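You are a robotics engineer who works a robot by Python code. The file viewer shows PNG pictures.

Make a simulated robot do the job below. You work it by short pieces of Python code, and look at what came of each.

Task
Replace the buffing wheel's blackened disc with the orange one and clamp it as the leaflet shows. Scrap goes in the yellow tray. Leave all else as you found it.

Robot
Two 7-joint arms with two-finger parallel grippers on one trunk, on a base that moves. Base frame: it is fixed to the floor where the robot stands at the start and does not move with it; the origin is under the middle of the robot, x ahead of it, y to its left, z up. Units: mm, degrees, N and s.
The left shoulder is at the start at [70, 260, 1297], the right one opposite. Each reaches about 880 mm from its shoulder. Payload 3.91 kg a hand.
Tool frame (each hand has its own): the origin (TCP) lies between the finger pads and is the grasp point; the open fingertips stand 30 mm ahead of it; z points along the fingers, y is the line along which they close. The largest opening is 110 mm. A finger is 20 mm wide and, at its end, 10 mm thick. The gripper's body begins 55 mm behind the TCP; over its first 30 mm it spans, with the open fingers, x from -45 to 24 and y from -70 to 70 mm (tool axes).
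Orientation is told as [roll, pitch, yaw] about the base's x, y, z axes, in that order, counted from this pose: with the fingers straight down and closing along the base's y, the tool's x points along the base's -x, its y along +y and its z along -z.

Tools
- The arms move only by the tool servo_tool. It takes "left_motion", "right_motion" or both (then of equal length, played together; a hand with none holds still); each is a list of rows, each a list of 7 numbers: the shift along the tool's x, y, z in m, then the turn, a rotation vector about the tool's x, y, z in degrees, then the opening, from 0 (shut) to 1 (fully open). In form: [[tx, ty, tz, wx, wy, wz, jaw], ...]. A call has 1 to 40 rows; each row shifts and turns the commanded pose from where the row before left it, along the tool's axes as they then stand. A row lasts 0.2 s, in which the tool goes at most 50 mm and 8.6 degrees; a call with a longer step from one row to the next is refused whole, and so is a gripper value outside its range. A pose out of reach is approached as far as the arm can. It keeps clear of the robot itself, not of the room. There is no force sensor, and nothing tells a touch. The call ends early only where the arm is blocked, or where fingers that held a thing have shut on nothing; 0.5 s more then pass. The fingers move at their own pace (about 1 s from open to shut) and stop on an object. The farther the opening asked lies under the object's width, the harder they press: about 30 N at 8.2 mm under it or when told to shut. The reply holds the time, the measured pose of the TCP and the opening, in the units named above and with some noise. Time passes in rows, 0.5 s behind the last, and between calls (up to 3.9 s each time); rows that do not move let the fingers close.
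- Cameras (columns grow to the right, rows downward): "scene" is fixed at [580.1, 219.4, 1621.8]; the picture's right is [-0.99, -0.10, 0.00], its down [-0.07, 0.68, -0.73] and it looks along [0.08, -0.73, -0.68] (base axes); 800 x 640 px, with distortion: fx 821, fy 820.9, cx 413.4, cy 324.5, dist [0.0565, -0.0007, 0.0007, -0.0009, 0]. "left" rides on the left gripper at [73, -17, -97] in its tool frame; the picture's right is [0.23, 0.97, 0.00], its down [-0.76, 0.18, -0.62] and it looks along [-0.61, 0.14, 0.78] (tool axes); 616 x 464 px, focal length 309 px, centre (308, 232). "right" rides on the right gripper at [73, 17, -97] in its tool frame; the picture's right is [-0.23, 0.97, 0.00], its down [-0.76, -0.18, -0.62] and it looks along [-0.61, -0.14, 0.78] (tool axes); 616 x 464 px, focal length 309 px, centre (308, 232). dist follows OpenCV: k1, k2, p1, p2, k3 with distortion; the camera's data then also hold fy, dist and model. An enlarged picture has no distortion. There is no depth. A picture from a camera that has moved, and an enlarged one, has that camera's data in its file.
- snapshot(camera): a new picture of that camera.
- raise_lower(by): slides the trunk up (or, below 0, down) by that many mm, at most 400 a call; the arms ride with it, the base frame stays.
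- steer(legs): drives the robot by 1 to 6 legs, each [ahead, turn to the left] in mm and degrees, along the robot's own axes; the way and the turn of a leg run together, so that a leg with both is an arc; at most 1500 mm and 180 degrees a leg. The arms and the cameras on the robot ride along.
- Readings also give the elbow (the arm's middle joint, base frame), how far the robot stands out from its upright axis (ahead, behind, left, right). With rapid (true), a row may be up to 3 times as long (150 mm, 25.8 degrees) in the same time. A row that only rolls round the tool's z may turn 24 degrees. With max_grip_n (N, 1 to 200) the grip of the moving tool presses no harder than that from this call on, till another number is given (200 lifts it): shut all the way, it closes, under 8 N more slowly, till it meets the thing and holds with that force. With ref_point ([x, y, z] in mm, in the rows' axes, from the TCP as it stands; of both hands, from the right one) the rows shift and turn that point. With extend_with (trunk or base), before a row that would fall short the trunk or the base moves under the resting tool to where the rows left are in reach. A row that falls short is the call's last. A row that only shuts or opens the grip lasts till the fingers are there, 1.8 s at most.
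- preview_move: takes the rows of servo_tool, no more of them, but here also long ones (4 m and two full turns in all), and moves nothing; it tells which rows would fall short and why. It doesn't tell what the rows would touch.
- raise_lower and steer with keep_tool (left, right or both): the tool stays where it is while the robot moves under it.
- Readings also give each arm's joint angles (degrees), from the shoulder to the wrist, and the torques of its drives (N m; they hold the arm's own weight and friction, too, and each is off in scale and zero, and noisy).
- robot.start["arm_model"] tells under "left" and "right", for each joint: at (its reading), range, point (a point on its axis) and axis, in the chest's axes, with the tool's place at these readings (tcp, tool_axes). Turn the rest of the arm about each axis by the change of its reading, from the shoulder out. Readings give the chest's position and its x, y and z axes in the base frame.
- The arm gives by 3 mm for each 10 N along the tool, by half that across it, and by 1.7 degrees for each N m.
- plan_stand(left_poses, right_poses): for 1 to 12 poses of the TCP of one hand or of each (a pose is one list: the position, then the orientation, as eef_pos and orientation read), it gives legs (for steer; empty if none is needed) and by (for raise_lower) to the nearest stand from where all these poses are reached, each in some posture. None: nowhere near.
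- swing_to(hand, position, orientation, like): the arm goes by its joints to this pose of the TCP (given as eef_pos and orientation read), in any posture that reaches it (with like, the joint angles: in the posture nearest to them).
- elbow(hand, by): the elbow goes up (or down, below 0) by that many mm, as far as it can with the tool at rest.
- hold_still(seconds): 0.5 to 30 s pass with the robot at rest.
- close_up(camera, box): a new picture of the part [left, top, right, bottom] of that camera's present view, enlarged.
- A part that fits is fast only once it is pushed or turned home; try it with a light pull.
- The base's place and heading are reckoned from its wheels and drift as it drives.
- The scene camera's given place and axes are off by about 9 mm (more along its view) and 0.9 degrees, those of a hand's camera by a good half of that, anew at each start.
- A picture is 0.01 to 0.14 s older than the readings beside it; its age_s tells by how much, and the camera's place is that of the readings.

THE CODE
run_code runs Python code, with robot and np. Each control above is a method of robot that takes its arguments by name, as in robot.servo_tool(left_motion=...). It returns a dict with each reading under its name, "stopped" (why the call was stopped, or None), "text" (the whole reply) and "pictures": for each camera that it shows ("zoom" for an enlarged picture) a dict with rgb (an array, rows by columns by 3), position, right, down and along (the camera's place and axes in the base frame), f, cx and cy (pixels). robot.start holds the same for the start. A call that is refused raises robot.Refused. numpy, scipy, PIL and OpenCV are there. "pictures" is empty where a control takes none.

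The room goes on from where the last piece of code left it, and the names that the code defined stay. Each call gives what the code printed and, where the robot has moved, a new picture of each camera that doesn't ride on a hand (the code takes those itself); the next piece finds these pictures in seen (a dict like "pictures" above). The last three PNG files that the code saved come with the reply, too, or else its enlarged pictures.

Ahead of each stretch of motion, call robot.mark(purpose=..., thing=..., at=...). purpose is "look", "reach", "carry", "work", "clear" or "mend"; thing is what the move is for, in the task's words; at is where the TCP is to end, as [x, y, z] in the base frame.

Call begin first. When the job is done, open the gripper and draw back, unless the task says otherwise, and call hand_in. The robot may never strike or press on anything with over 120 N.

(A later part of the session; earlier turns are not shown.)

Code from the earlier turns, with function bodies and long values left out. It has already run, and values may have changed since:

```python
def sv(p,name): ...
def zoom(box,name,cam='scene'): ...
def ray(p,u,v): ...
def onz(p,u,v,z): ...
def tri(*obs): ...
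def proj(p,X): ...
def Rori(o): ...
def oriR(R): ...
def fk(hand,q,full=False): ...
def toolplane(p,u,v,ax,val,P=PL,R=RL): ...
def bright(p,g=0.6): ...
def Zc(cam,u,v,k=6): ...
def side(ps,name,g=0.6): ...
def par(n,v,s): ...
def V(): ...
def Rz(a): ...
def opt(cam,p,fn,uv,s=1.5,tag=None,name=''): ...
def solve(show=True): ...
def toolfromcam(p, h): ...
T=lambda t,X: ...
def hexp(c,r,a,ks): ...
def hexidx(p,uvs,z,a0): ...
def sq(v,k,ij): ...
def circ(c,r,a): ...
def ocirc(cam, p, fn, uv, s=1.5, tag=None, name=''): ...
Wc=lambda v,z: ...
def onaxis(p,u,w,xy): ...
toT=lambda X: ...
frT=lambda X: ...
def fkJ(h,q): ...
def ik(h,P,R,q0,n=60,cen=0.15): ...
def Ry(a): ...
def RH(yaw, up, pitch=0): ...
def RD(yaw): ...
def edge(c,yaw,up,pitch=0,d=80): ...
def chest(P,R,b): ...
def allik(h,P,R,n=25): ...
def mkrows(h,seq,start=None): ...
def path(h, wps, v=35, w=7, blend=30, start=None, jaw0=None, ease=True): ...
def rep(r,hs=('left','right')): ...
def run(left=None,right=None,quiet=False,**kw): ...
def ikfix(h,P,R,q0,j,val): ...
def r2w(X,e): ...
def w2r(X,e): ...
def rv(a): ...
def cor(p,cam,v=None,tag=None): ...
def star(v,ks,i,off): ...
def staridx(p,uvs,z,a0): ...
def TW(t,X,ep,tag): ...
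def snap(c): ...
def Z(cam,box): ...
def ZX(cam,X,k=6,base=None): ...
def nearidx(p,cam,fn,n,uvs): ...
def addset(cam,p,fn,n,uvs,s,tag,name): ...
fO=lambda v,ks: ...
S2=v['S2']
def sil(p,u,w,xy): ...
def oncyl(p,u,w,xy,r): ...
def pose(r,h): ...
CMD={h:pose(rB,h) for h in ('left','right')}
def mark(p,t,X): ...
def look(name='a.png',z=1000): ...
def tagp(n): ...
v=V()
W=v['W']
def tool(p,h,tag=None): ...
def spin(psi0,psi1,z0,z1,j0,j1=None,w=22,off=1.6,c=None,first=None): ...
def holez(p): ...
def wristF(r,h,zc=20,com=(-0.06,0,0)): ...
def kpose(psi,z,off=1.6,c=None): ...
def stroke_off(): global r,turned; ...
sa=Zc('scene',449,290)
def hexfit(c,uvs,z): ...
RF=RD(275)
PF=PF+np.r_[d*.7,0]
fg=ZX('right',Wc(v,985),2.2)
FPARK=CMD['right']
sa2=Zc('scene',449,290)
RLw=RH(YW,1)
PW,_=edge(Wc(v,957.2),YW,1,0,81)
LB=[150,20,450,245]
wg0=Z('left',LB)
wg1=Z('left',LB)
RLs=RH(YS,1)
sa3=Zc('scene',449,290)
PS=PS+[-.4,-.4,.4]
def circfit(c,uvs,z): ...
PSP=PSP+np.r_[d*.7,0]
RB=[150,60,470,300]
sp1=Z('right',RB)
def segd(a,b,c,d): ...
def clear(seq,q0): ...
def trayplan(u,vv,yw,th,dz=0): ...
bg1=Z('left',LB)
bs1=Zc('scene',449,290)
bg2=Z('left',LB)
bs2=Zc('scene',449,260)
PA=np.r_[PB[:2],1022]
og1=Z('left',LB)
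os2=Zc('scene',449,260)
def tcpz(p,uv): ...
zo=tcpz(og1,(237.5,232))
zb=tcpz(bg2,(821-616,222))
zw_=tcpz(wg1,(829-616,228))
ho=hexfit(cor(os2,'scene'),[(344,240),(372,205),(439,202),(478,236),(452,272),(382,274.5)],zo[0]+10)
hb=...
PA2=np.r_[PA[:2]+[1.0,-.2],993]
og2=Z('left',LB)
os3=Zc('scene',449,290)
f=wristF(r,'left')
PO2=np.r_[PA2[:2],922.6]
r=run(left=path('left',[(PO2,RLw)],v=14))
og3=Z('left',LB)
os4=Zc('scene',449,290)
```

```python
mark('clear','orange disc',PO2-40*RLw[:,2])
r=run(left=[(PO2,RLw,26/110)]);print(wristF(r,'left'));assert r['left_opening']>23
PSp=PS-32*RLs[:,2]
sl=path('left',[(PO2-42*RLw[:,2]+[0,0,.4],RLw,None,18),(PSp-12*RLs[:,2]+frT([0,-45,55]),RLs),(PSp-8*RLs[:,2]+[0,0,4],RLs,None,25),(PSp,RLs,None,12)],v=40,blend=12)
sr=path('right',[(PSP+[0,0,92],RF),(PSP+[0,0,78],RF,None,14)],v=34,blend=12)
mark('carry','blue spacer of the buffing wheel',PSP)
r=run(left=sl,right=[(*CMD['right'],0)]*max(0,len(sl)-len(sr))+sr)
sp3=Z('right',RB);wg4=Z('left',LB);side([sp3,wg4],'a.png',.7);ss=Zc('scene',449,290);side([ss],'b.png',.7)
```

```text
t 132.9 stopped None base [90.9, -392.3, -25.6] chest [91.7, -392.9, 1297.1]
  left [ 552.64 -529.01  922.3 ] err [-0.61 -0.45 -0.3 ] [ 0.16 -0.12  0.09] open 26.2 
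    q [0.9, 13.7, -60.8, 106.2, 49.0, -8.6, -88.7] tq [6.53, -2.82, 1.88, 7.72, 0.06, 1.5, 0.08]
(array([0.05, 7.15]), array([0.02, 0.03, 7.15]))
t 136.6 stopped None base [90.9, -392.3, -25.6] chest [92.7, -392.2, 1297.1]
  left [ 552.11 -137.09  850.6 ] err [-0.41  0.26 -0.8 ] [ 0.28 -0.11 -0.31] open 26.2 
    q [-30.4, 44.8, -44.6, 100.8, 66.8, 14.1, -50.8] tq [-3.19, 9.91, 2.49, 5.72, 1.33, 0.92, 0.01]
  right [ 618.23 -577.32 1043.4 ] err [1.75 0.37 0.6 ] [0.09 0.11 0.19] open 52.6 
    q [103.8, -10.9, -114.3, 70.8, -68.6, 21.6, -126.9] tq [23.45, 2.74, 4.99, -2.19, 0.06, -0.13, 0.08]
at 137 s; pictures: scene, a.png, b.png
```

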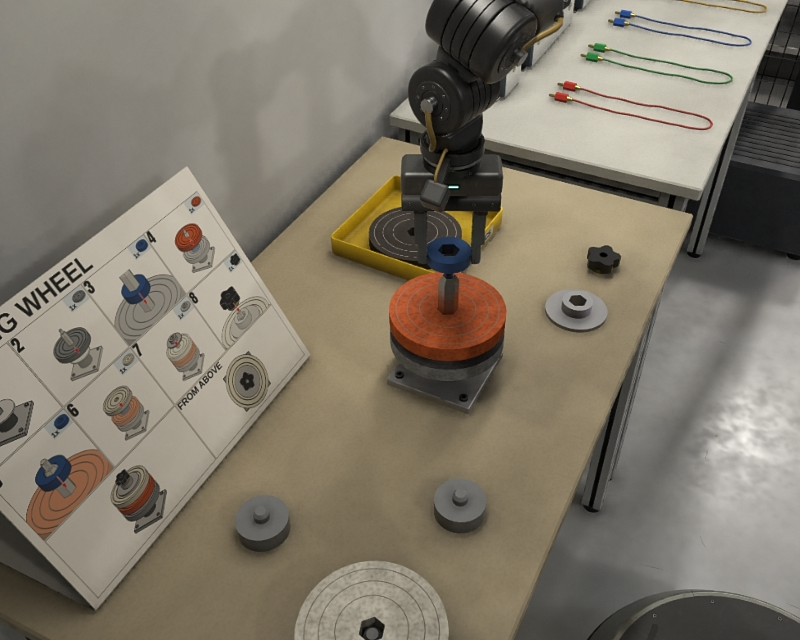

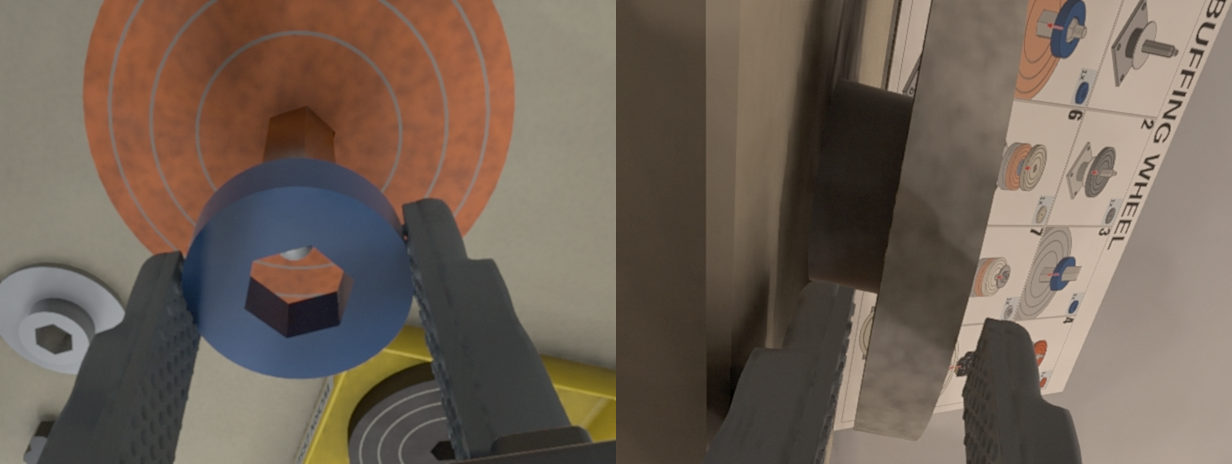

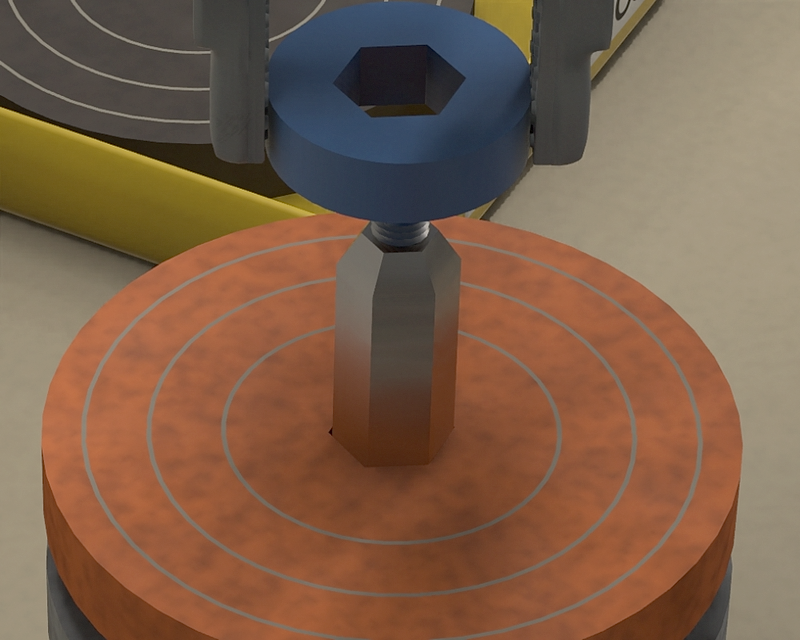

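```python
hs=hexfit(cor(ss,'scene'),[(332,82),(361,46.5),(428,44.5),(466,78),(438,114.5),(370,116.5)],1025.3);print(hs,W)
d=W-hs[0];assert np.linalg.norm(d)<2.5
XY=PSP[:2]+d*.8;RF2=RD(275+(9.5-hs[2])*.7)
r=run(right=path('right',[(np.r_[XY,1034],RF2),(np.r_[XY,1018],RF2),(np.r_[XY,1006],RF2,None,7)],v=12,blend=3));print(wristF(r,'right'))
sp4=Z('right',RB);side([sp4,sp1],'a.png',.7);ss=Zc('scene',449,290);side([ss],'b.png',.7)
```

```text
(array([ 617.91, -579.14]), np.float64(13.57), np.float64(8.83), np.float64(0.07)) [ 616.52 -577.67]
t 138.3 stopped None base [90.9, -392.3, -25.6] chest [92.9, -392.6, 1297.1]
  right [ 616.83 -577.14 1005.9 ] err [ 1.46 -0.62 -0.1 ] [0.2  0.02 0.12] open 52.6 
    q [100.2, -11.3, -116.1, 70.3, -66.3, 18.6, -127.0] tq [22.18, 0.83, 5.61, -0.59, -0.03, 0.46, 0.03]
(array([ 1.23, -1.81]), array([-1.92,  1.05, -0.  ]))
at 138 s; pictures: scene, a.png, b.png
```

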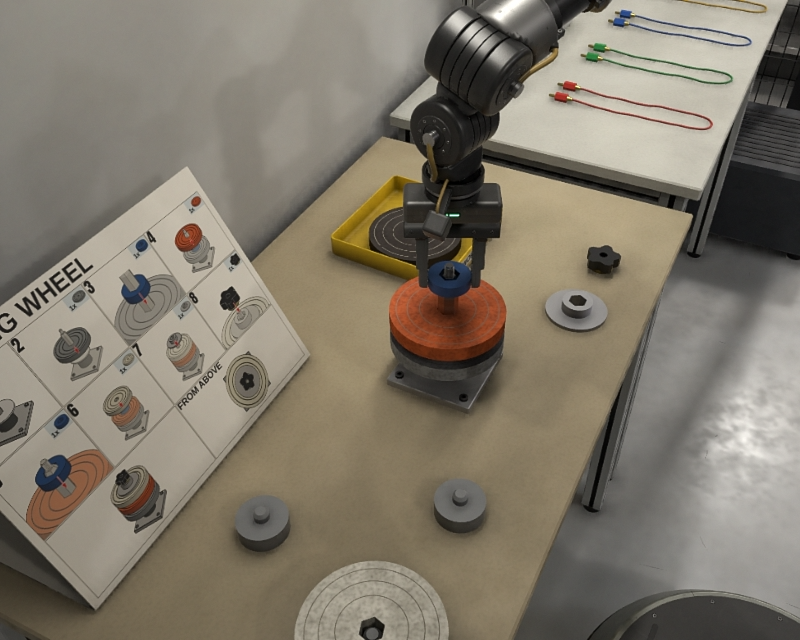

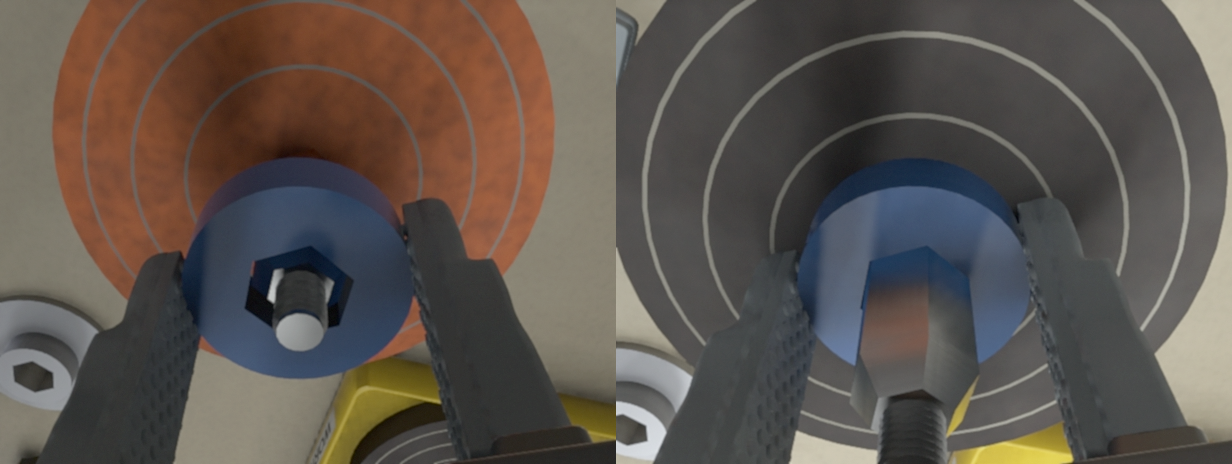

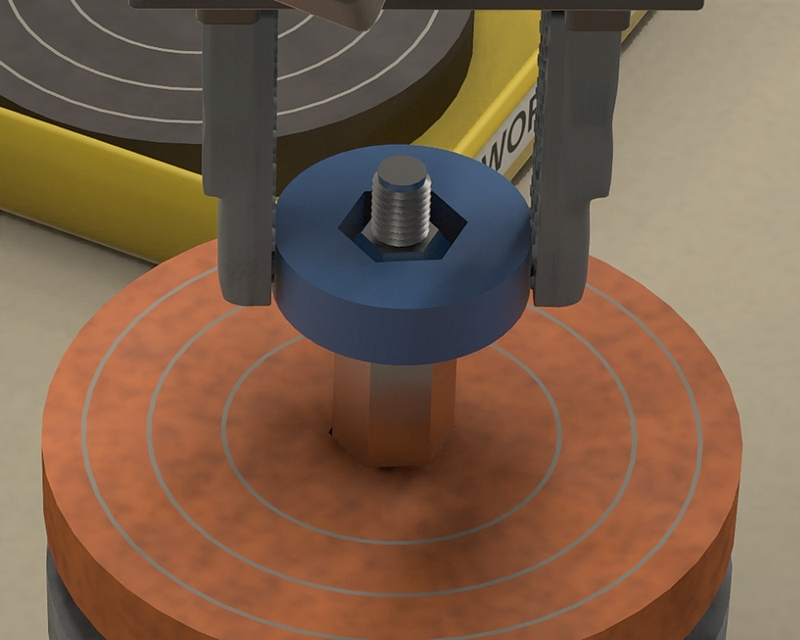

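```python
XY=XY+[.7,-.5];Ps=np.r_[XY,964.5]
r=run(right=path('right',[(Ps,RF2)],v=14));print(wristF(r,'right'))
assert abs(pose(r,'right')[0][2]-964.5)<2.5
mark('clear','blue spacer of the buffing wheel',Ps+[0,0,90])
r=run(right=[(Ps,RF2,72/110)],quiet=True)
Pf=FPARK[0]
mark('reach','flange of the buffing wheel',Pf)
r=run(right=path('right',[(Ps+[0,0,92],RF,None,32),(np.r_[Pf[:2]*.9+Ps[:2]*.1,1050],RF),(Pf+[0,0,50],RF,68),(Pf,RF,None,22)],v=42,blend=20))
fr_=Z('right',RB);wg4=Z('left',LB);side([fr_,wg4],'a.png',.7);ss=Zc('scene',449,290);side([ss,sa3],'b.png',.7)
ws5=ZX('scene',[*S2[:2],861],6);side([ws5],'c.png',.7)
```

```text
t 139.7 stopped None base [90.9, -392.3, -25.6] chest [92.9, -392.2, 1297.1]
  right [ 615.25 -578.86  964.7 ] err [-0.82 -1.84  0.2 ] [0.3  0.03 0.22] open 52.6 
    q [95.8, -12.1, -118.7, 67.9, -63.7, 16.3, -128.1] tq [23.36, 1.62, 4.12, -1.42, -0.59, 0.13, 0.02]
(array([-1.28, -1.79]), array([-1.65, -1.45, -0.  ]))
t 144.3 stopped None base [90.9, -392.3, -25.6] chest [92.4, -392.6, 1297.1]
  right [ 435.7  -716.74  857.8 ] err [-0.39  1.47  0.2 ] [0.27 0.33 0.19] open 68.5 
    q [85.1, 18.8, -122.2, 105.8, -58.3, -12.8, -125.4] tq [21.46, 0.94, 5.4, 2.14, 0.04, -0.11, 0.05]
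at 144 s; pictures: scene, a.png, b.png, c.png
```

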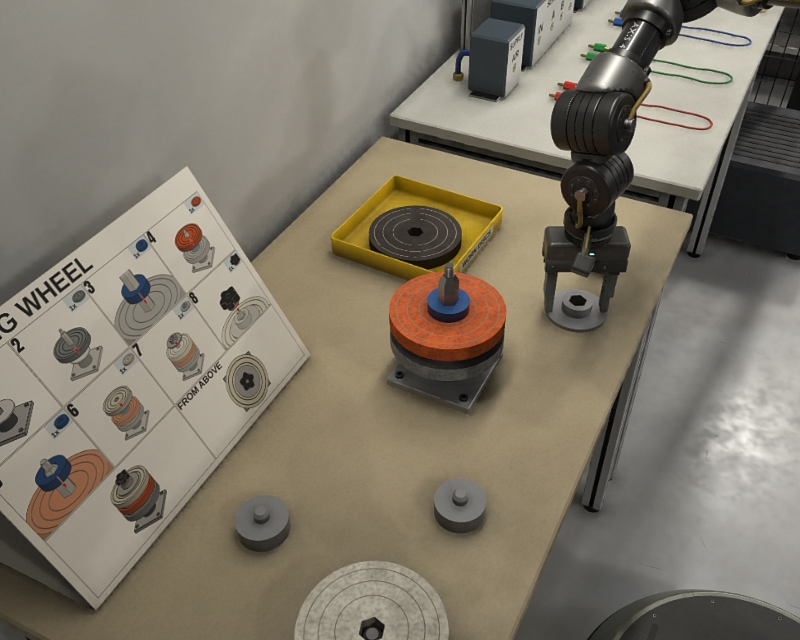

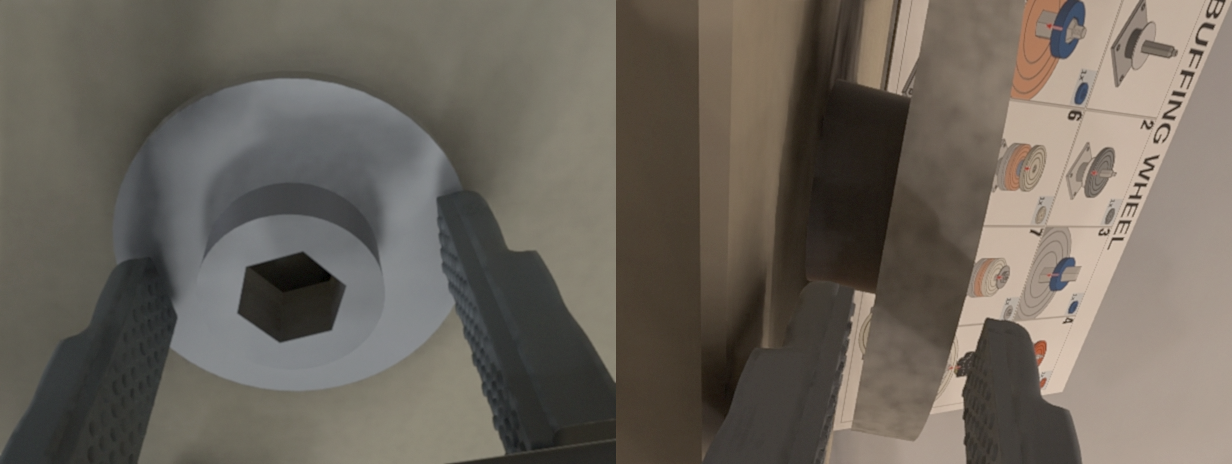

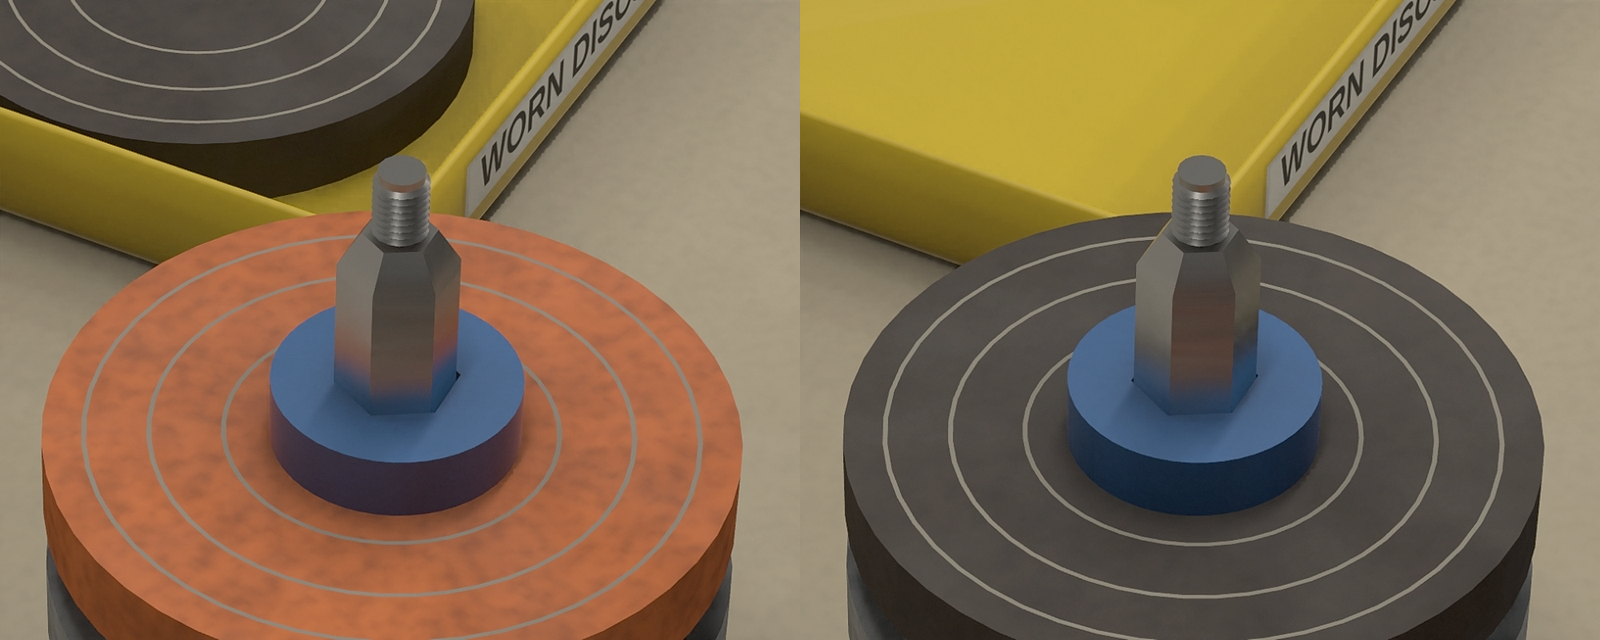

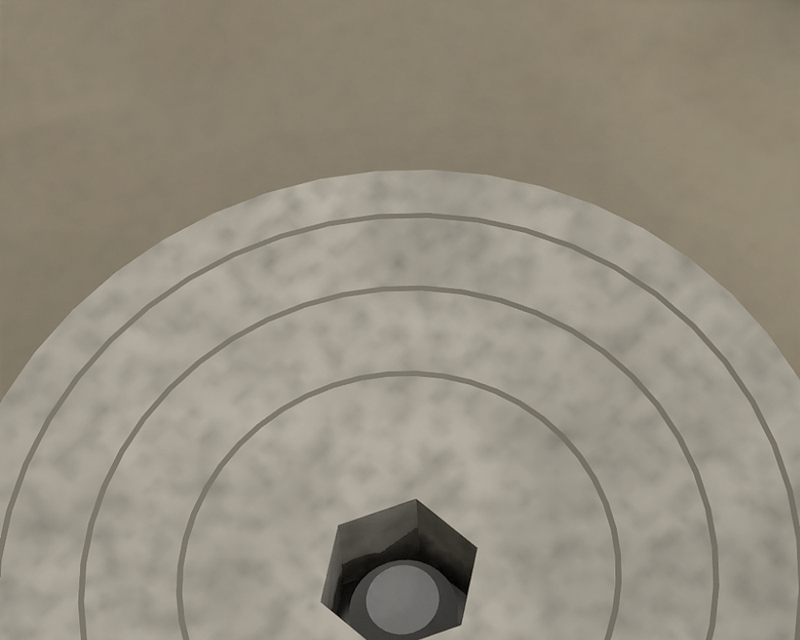

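```python
PS2=PS+[0,0,.3]
mark('reach','white disc of the buffing wheel',PS2)
r=run(left=path('left',[(PS2,RLs)],v=14)+[(PS2,RLs,0)]);print(wristF(r,'left'))
assert 17<r['left_opening']<22
PA=np.r_[PW[:2],1022]
s=path('left',[(PS2+[0,0,60],RLs,None,20),(np.r_[PS2[:2]*.35+PA[:2]*.65,1032],RH(-32,1)),(PA+[0,0,6],RLw),(PA,RLw,None,15)],v=38,blend=28)
pv=robot.preview_move(left_motion=mkrows('left',s))['text'];print(pv);assert pv.startswith('every')
mark('carry','white disc of the buffing wheel',PW)
r=run(left=s);print(wristF(r,'left'))
wg5=Z('left',LB);side([wg5],'a.png',.7);ws6=Zc('scene',449,260);side([ws6],'b.png',.7)
```

```text
t 146.3 stopped None base [90.9, -392.3, -25.6] chest [92.4, -392.6, 1297.1]
  left [ 582.25 -148.53  851.  ] err [-0.22  0.08 -0.7 ] [ 0.28 -0.11 -0.21] open 19.6 
    q [-26.7, 44.9, -43.7, 100.2, 63.8, 11.3, -50.8] tq [-2.11, 9.77, 2.58, 5.28, 1.23, 0.95, 0.1]
(array([0.5 , 6.25]), array([0.16, 0.45, 6.25]))
every row is in reach
t 150.0 stopped None base [90.9, -392.3, -25.6] chest [91.5, -391.8, 1295.0]
  left [ 552.87 -530.81 1022.9 ] err [ 0.61 -2.45  0.9 ] [ 0.26 -0.32 -0.21] open 19.6 
    q [1.1, 10.3, -57.1, 123.9, 48.8, -22.5, -104.9] tq [6.24, -4.14, 1.88, 8.38, -0.6, 1.8, 0.09]
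(array([0.07, 8.85]), array([0.01, 0.01, 8.85]))
at 150 s; pictures: scene, a.png, b.png
```

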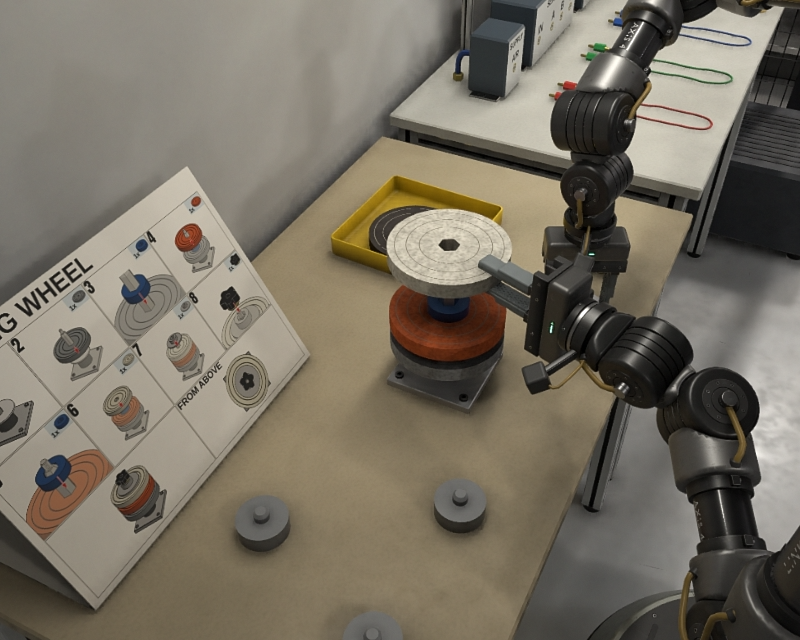

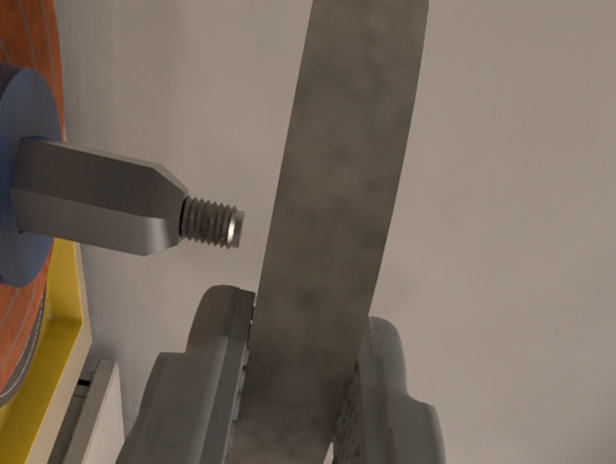

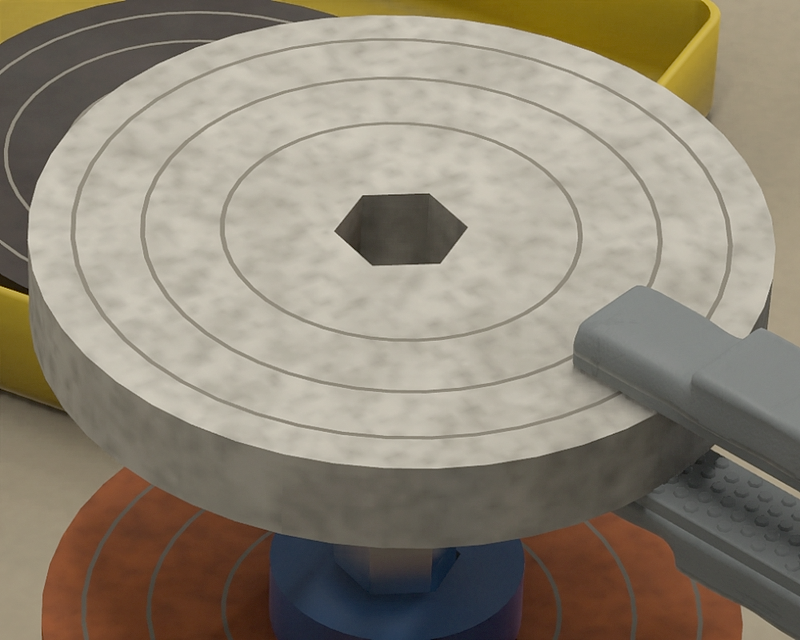

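```python
zz=tcpz(wg5,(241.5,230));hw_=hexfit(cor(ws6,'scene'),[(334,230.5),(362,195.5),(429,193),(468,227.5),(441,263.5),(372.5,265.5)],zz[0]+9.7);print(zz,hw_)
d=W-hw_[0];print(d);assert np.linalg.norm(d)<6
PA2=np.r_[PA[:2]+d,995]
r=run(left=path('left',[(np.r_[PA2[:2],1016],RLw,None,8),(PA2,RLw)],v=12,blend=2));print(wristF(r,'left'))
wg6=Z('left',LB);side([wg6,og2],'a.png',.7);ws7=Zc('scene',449,290);side([ws7,os3],'b.png',.7)
```

```text
(np.float64(1020.89), 1.28) (array([ 617.9 , -582.22]), np.float64(13.64), np.float64(9.06), np.float64(0.25))
[-1.38  4.55]
t 151.4 stopped None base [90.9, -392.3, -25.6] chest [91.5, -391.9, 1295.0]
  left [ 551.4  -525.33  994.4 ] err [ 0.52 -1.52 -0.6 ] [ 0.    0.   -0.21] open 19.6 
    q [-0.2, 12.4, -57.3, 120.3, 47.7, -18.3, -99.9] tq [7.06, -3.41, 1.8, 8.18, -0.42, 1.98, 0.12]
(array([0.13, 9.55]), array([0.08, 0.1 , 9.55]))
at 151 s; pictures: scene, a.png, b.png
```

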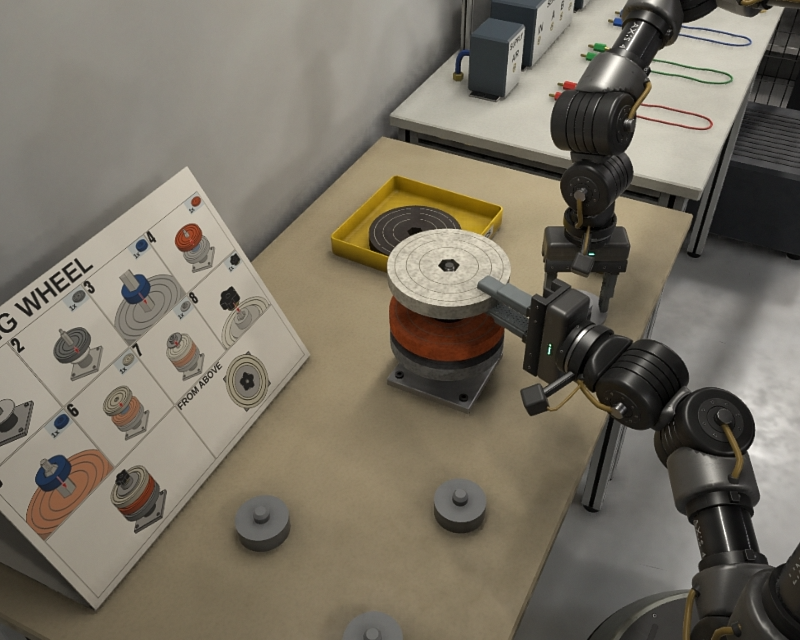

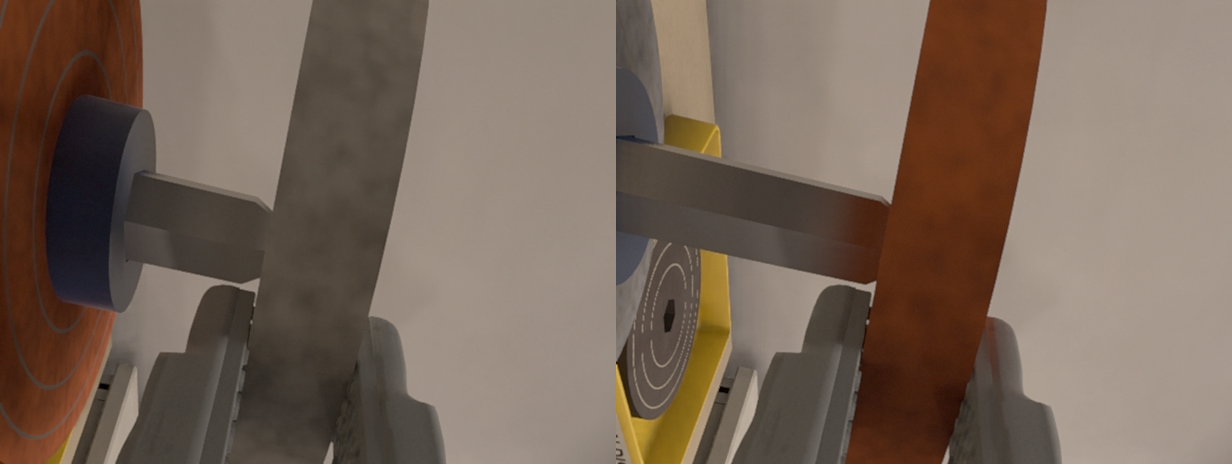

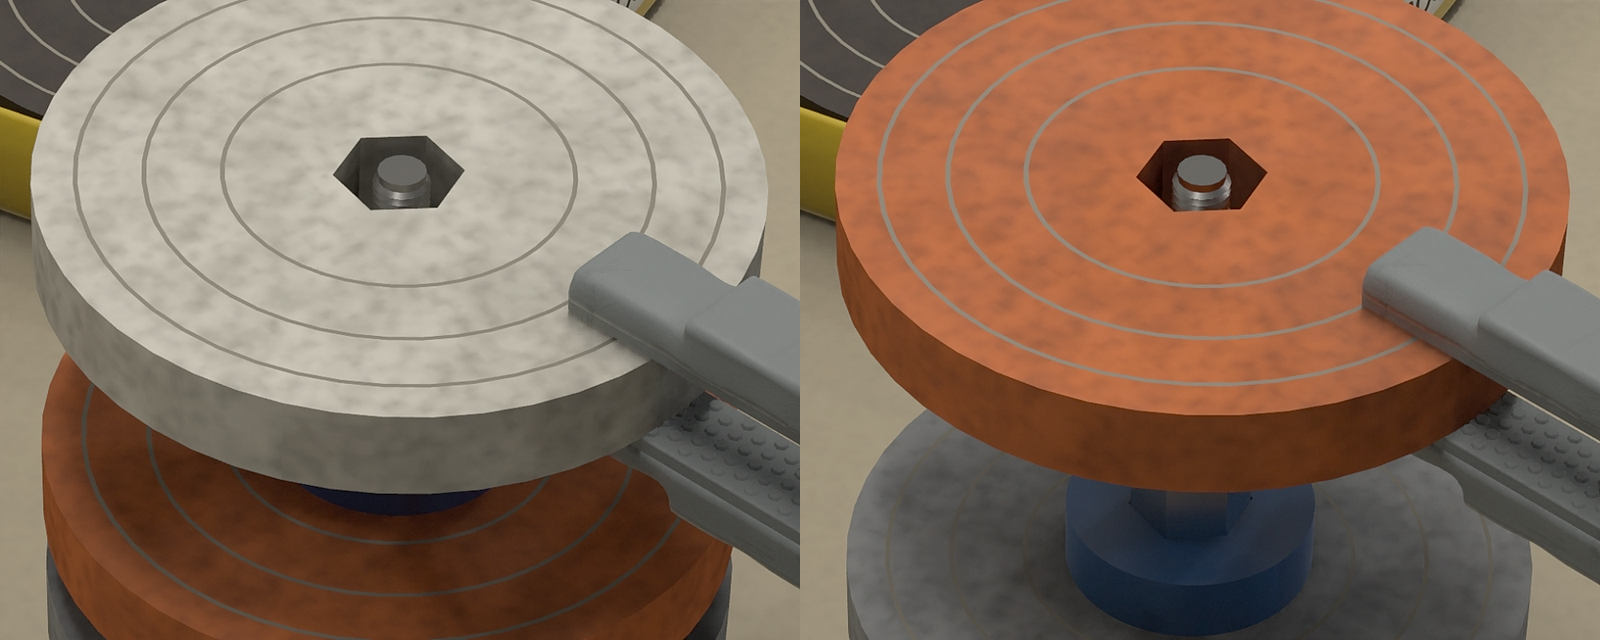

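```python
XYw=PA2[:2]+[-.5,-.8]
r=run(left=path('left',[(np.r_[XYw,992],RLw),(np.r_[XYw,979],RLw)],v=8,blend=1));f=wristF(r,'left');print(f)
assert f[1][2]>5.5
PW2=np.r_[XYw,958.1]
r=run(left=path('left',[(PW2,RLw)],v=12));print(wristF(r,'left'))
wg7=Z('left',LB);side([wg7,wg0],'a.png',.7);ws8=Zc('scene',449,290);side([ws8,sa2],'b.png',.7)
fr_=Z('right',RB);side([fr_],'c.png',.7)
```

```text
t 152.6 stopped None base [90.9, -392.3, -25.7] chest [91.8, -392.7, 1297.3]
  left [ 551.62 -526.62  978.6 ] err [ 1.24 -2.02 -0.4 ] [-0.17 -0.38 -0.51] open 19.6 
    q [-0.5, 12.9, -57.5, 117.4, 46.8, -15.5, -97.2] tq [4.67, -1.83, 2.23, 7.86, 0.47, 1.34, 0.02]
(array([2.47, 6.12]), array([1.49, 1.96, 6.12]))
t 153.7 stopped None base [90.9, -392.3, -25.6] chest [92.0, -392.6, 1297.2]
  left [ 550.62 -527.24  956.9 ] err [ 0.24 -2.63 -1.2 ] [-0.12 -0.16 -0.31] open 19.6 
    q [-1.0, 13.0, -57.6, 113.7, 46.3, -12.6, -94.5] tq [4.76, -3.37, 1.98, 8.1, 0.25, 1.61, 0.08]
(array([1.48, 7.57]), array([0.89, 1.18, 7.57]))
at 154 s; pictures: scene, a.png, b.png, c.png
```

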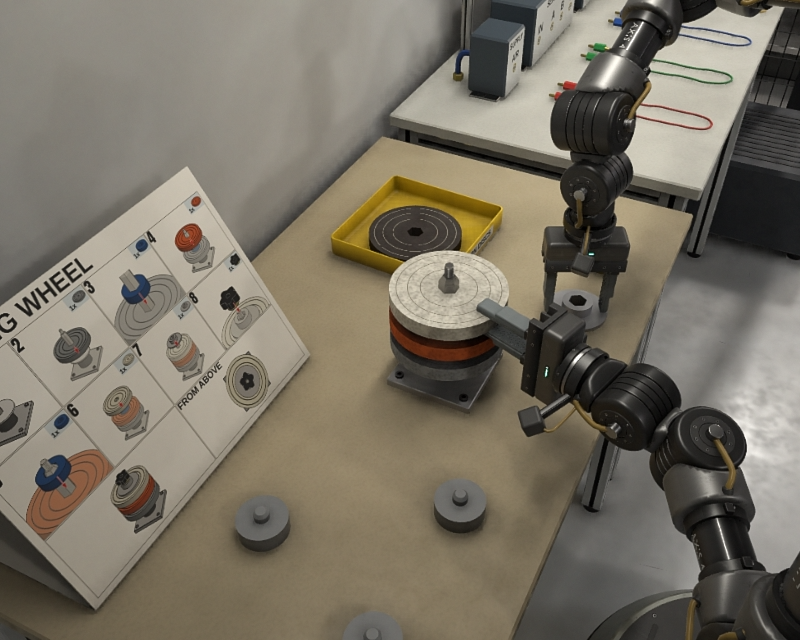

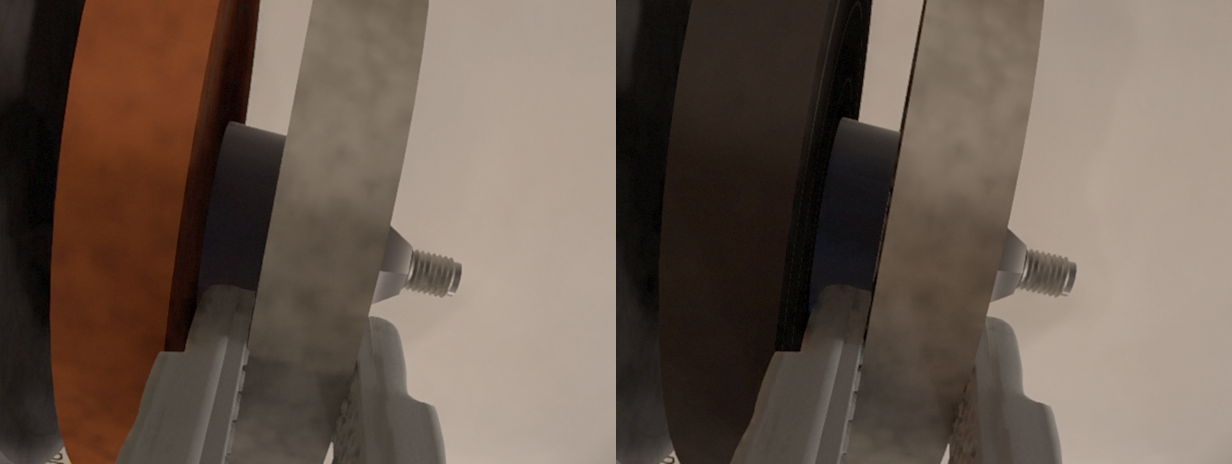

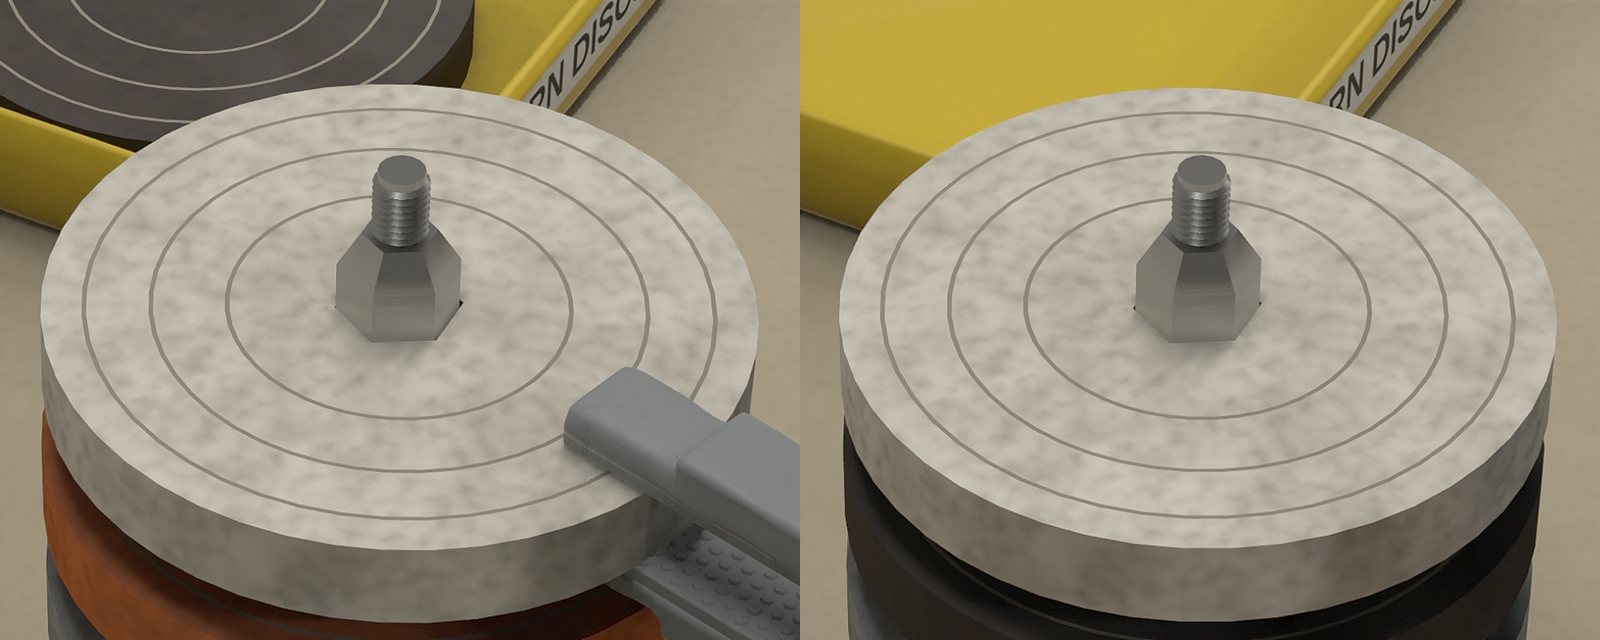

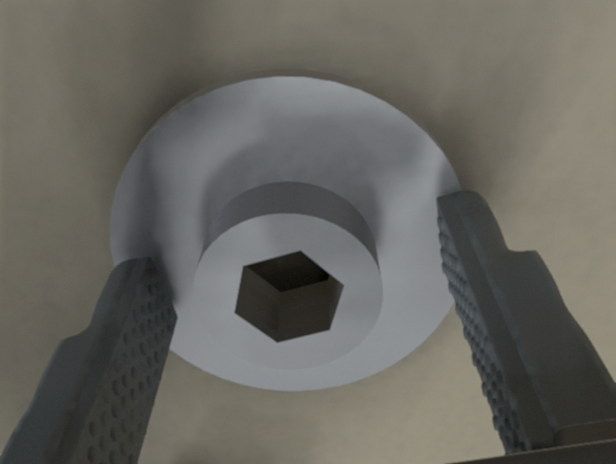

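```python
def hextool(p,uvs,dz):
    Pt,Rt=tool(p,'right');c=cor(p,'right');X=np.array([toolplane(c,*uv,2,dz,Pt,Rt)[:2] for uv in uvs])
    s=np.linalg.lstsq(np.c_[2*X,np.ones(len(X))],(X**2).sum(1),rcond=None)[0];c0=s[:2] if len(X)<6 else X.mean(0)
    a=np.arctan2(*(X-c0).T[::-1]);return c0,np.linalg.norm(X-c0,axis=1).mean().round(2),(np.degrees(np.angle(np.exp(6j*a).mean()))/6).round(2)
h0=hextool(fg,[(327,193),(376,232),(360,285),(251,264),(261,212)],15.5)
h1=hextool(fr_,[(301,250),(344,285),(330,331),(278,342),(234,312),(243,266)],15.5);print(h0,h1)
dF=RF[:,:2]@h1[0];print(dF)
PLw=np.array([478,-405,968.])
mark('clear','white disc of the buffing wheel',PLw)
r=run(left=[(PW2,RLw,26/110)]);print(wristF(r,'left'));assert r['left_opening']>23
r=run(left=path('left',[(PW2-45*RLw[:,2]+[0,0,.4],RLw,None,18),(PLw,RLw,60)],v=32,blend=8))
Pf2=Pf+dF
mark('reach','flange of the buffing wheel',Pf2)
r=run(right=[(Pf2,RF,58/110),(Pf2,RF,0)]);assert 41<r['right_opening']<46
PFh=np.r_[PF[:2],PF[2]+43]
mark('carry','flange of the buffing wheel',PF)
r=run(right=path('right',[(Pf2+[0,0,50],RF,None,30),(np.r_[Pf2[:2]*.8+PF[:2]*.2,1064],RF),(PFh+[0,0,14],RF),(PFh,RF,None,14)],v=40,blend=25))
fg2=Z('right',RB);fl2_=ZX('left',Wc(v,1000),4);side([fg2,fl2_],'a.png',.7);fs2=Zc('scene',449,270);side([fs2],'b.png',.7)
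```

```text
(array([-0.82,  0.23]), np.float64(13.19), np.float64(25.54)) (array([-0.52, -2.15]), np.float64(13.21), np.float64(26.13))
[-2.1 -0.7  0. ]
t 154.2 stopped None base [90.9, -392.3, -25.6] chest [92.5, -392.3, 1296.9]
  left [ 550.5  -525.44  957.1 ] err [ 0.12 -0.83 -1.  ] [-0.12 -0.16 -0.31] open 26.4 
    q [-1.0, 13.1, -57.5, 113.7, 46.3, -12.6, -94.4] tq [5.42, -3.2, 1.89, 7.7, 0.02, 1.48, 0.04]
(array([0.61, 7.02]), array([0.35, 0.5 , 7.02]))
t 156.2 stopped None base [90.9, -392.3, -25.6] chest [92.8, -392.7, 1297.4]
  left [ 478.05 -405.9   968.8 ] err [ 0.05 -0.9   0.8 ] [ 0.18  0.24 -0.41] open 59.4 
    q [-17.3, 27.4, -60.6, 130.7, 51.2, -3.8, -98.4] tq [-0.71, 2.76, 0.71, 7.88, -0.16, 1.48, 0.09]
t 157.5 stopped None base [90.9, -392.3, -25.6] chest [92.7, -392.9, 1297.4]
  right [ 435.53 -718.94  857.3 ] err [ 1.53 -0.03 -0.3 ] [0.27 0.33 0.09] open 43.1 
    q [85.1, 19.2, -122.3, 105.9, -58.2, -13.0, -125.6] tq [21.37, 0.29, 5.36, 1.61, 0.03, 0.1, -0.04]
t 160.5 stopped None base [90.9, -392.3, -25.6] chest [91.8, -393.6, 1297.7]
  right [ 618.23 -576.82 1049.4 ] err [1.51 0.22 1.6 ] [0.37 0.33 0.09] open 43.1 
    q [104.2, -11.0, -113.4, 70.6, -69.5, 22.1, -127.2] tq [24.14, 3.28, 5.61, -2.25, 0.12, -0.08, 0.06]
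at 160 s; pictures: scene, a.png, b.png
```

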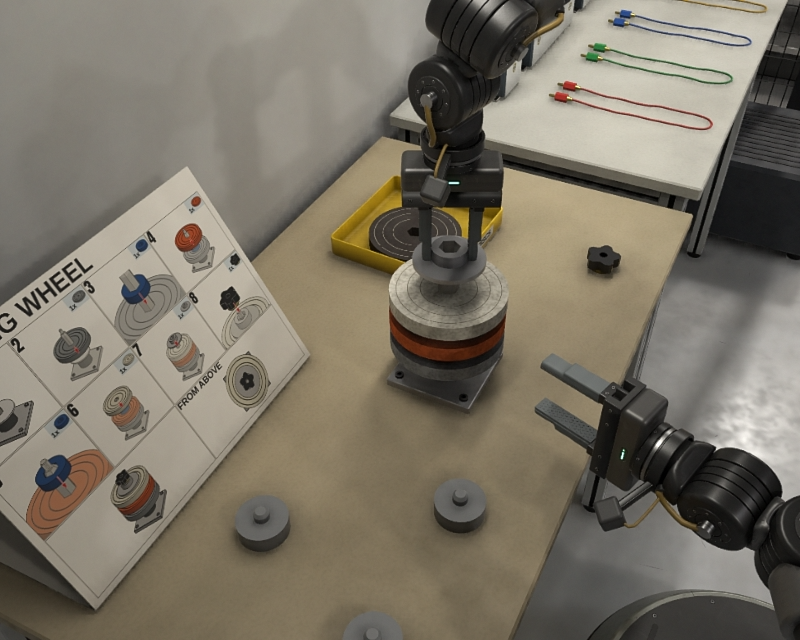

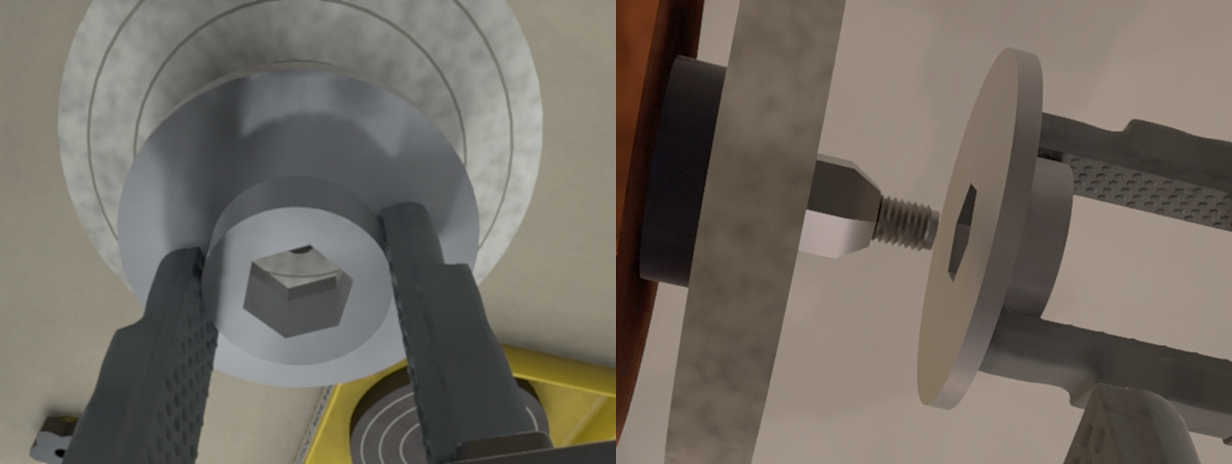

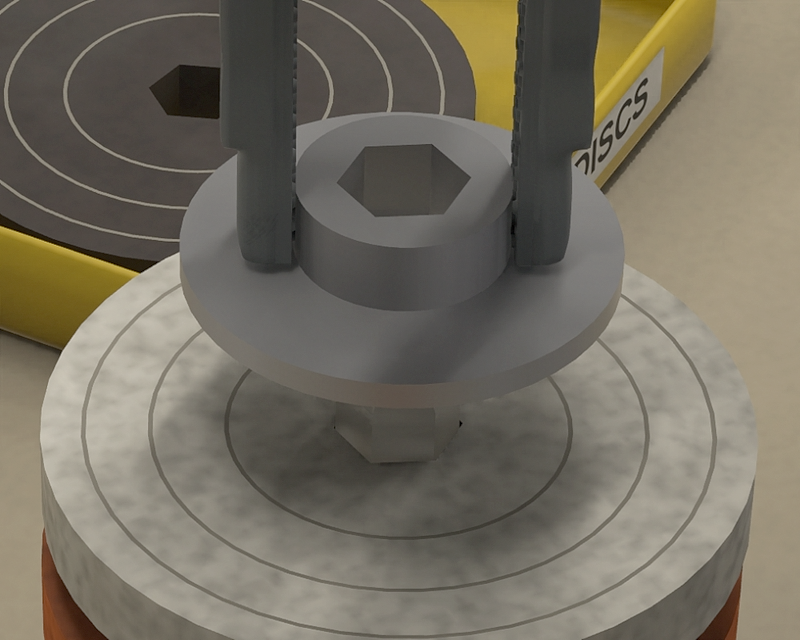

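```python
c=cor(fl2_,'left');a_=sil(c,963-616,233,W);b_=sil(c,936-616,230,W);print(a_,b_)
zb_=1003.4+a_[1]-b_[1]
hf=hexfit(cor(fs2,'scene'),[(337,182),(365,146.5),(433,143.5),(471,178),(443,214),(375,216.5)],zb_+22);print(zb_,hf)
d=W-hf[0];print(d);assert np.linalg.norm(d)<3
XYf=PF[:2]+.7*d;zf=PFh[2]-(zb_-967.3);print(zf)
r=run(right=path('right',[(np.r_[XYf,1040],RF),(np.r_[XYf,1024],RF),(np.r_[XYf,1011],RF,None,7)],v=12,blend=2));print(wristF(r,'right'))
assert pose(r,'right')[0][2]<1013.7
Pfs=np.r_[XYf,min(zf,1004.8)-.3]
r=run(right=path('right',[(Pfs,RF)],v=8));print(wristF(r,'right'))
fg3=Z('right',RB);fl3_=ZX('left',Wc(v,985),4);side([fg3,fl3_],'a.png',.7);fs3=Zc('scene',449,290);side([fs3,sa],'b.png',.7)
```

```text
(1.56, 1010.03) (0.77, 1003.03)
1010.3999999999999 (array([ 616.93, -576.2 ]), np.float64(13.55), np.float64(9.09), np.float64(0.17))
[-0.4  -1.47]
1004.7
t 162.0 stopped None base [90.9, -392.3, -25.6] chest [92.1, -392.4, 1296.5]
  right [ 616.54 -577.74 1011.6 ] err [0.1  0.33 0.6 ] [0.37 0.33 0.09] open 43.1 
    q [100.4, -11.0, -115.4, 69.8, -67.2, 19.4, -127.5] tq [23.98, 3.0, 4.32, -2.66, -0.43, -0.4, -0.02]
(array([-2.4 ,  0.56]), array([ 0.77, -2.34, -0.02]))
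t 162.9 stopped None base [90.9, -392.3, -25.6] chest [91.9, -392.1, 1296.5]
  right [ 617.13 -577.24 1005.4 ] err [0.69 0.84 1.  ] [0.28 0.23 0.09] open 43.1 
    q [99.8, -11.2, -115.8, 69.4, -66.9, 18.9, -127.6] tq [23.12, 3.44, 3.84, -2.73, -0.49, -0.27, -0.03]
(array([-2.19, -0.06]), array([ 0.13, -2.19, -0.01]))
at 163 s; pictures: scene, a.png, b.png
```

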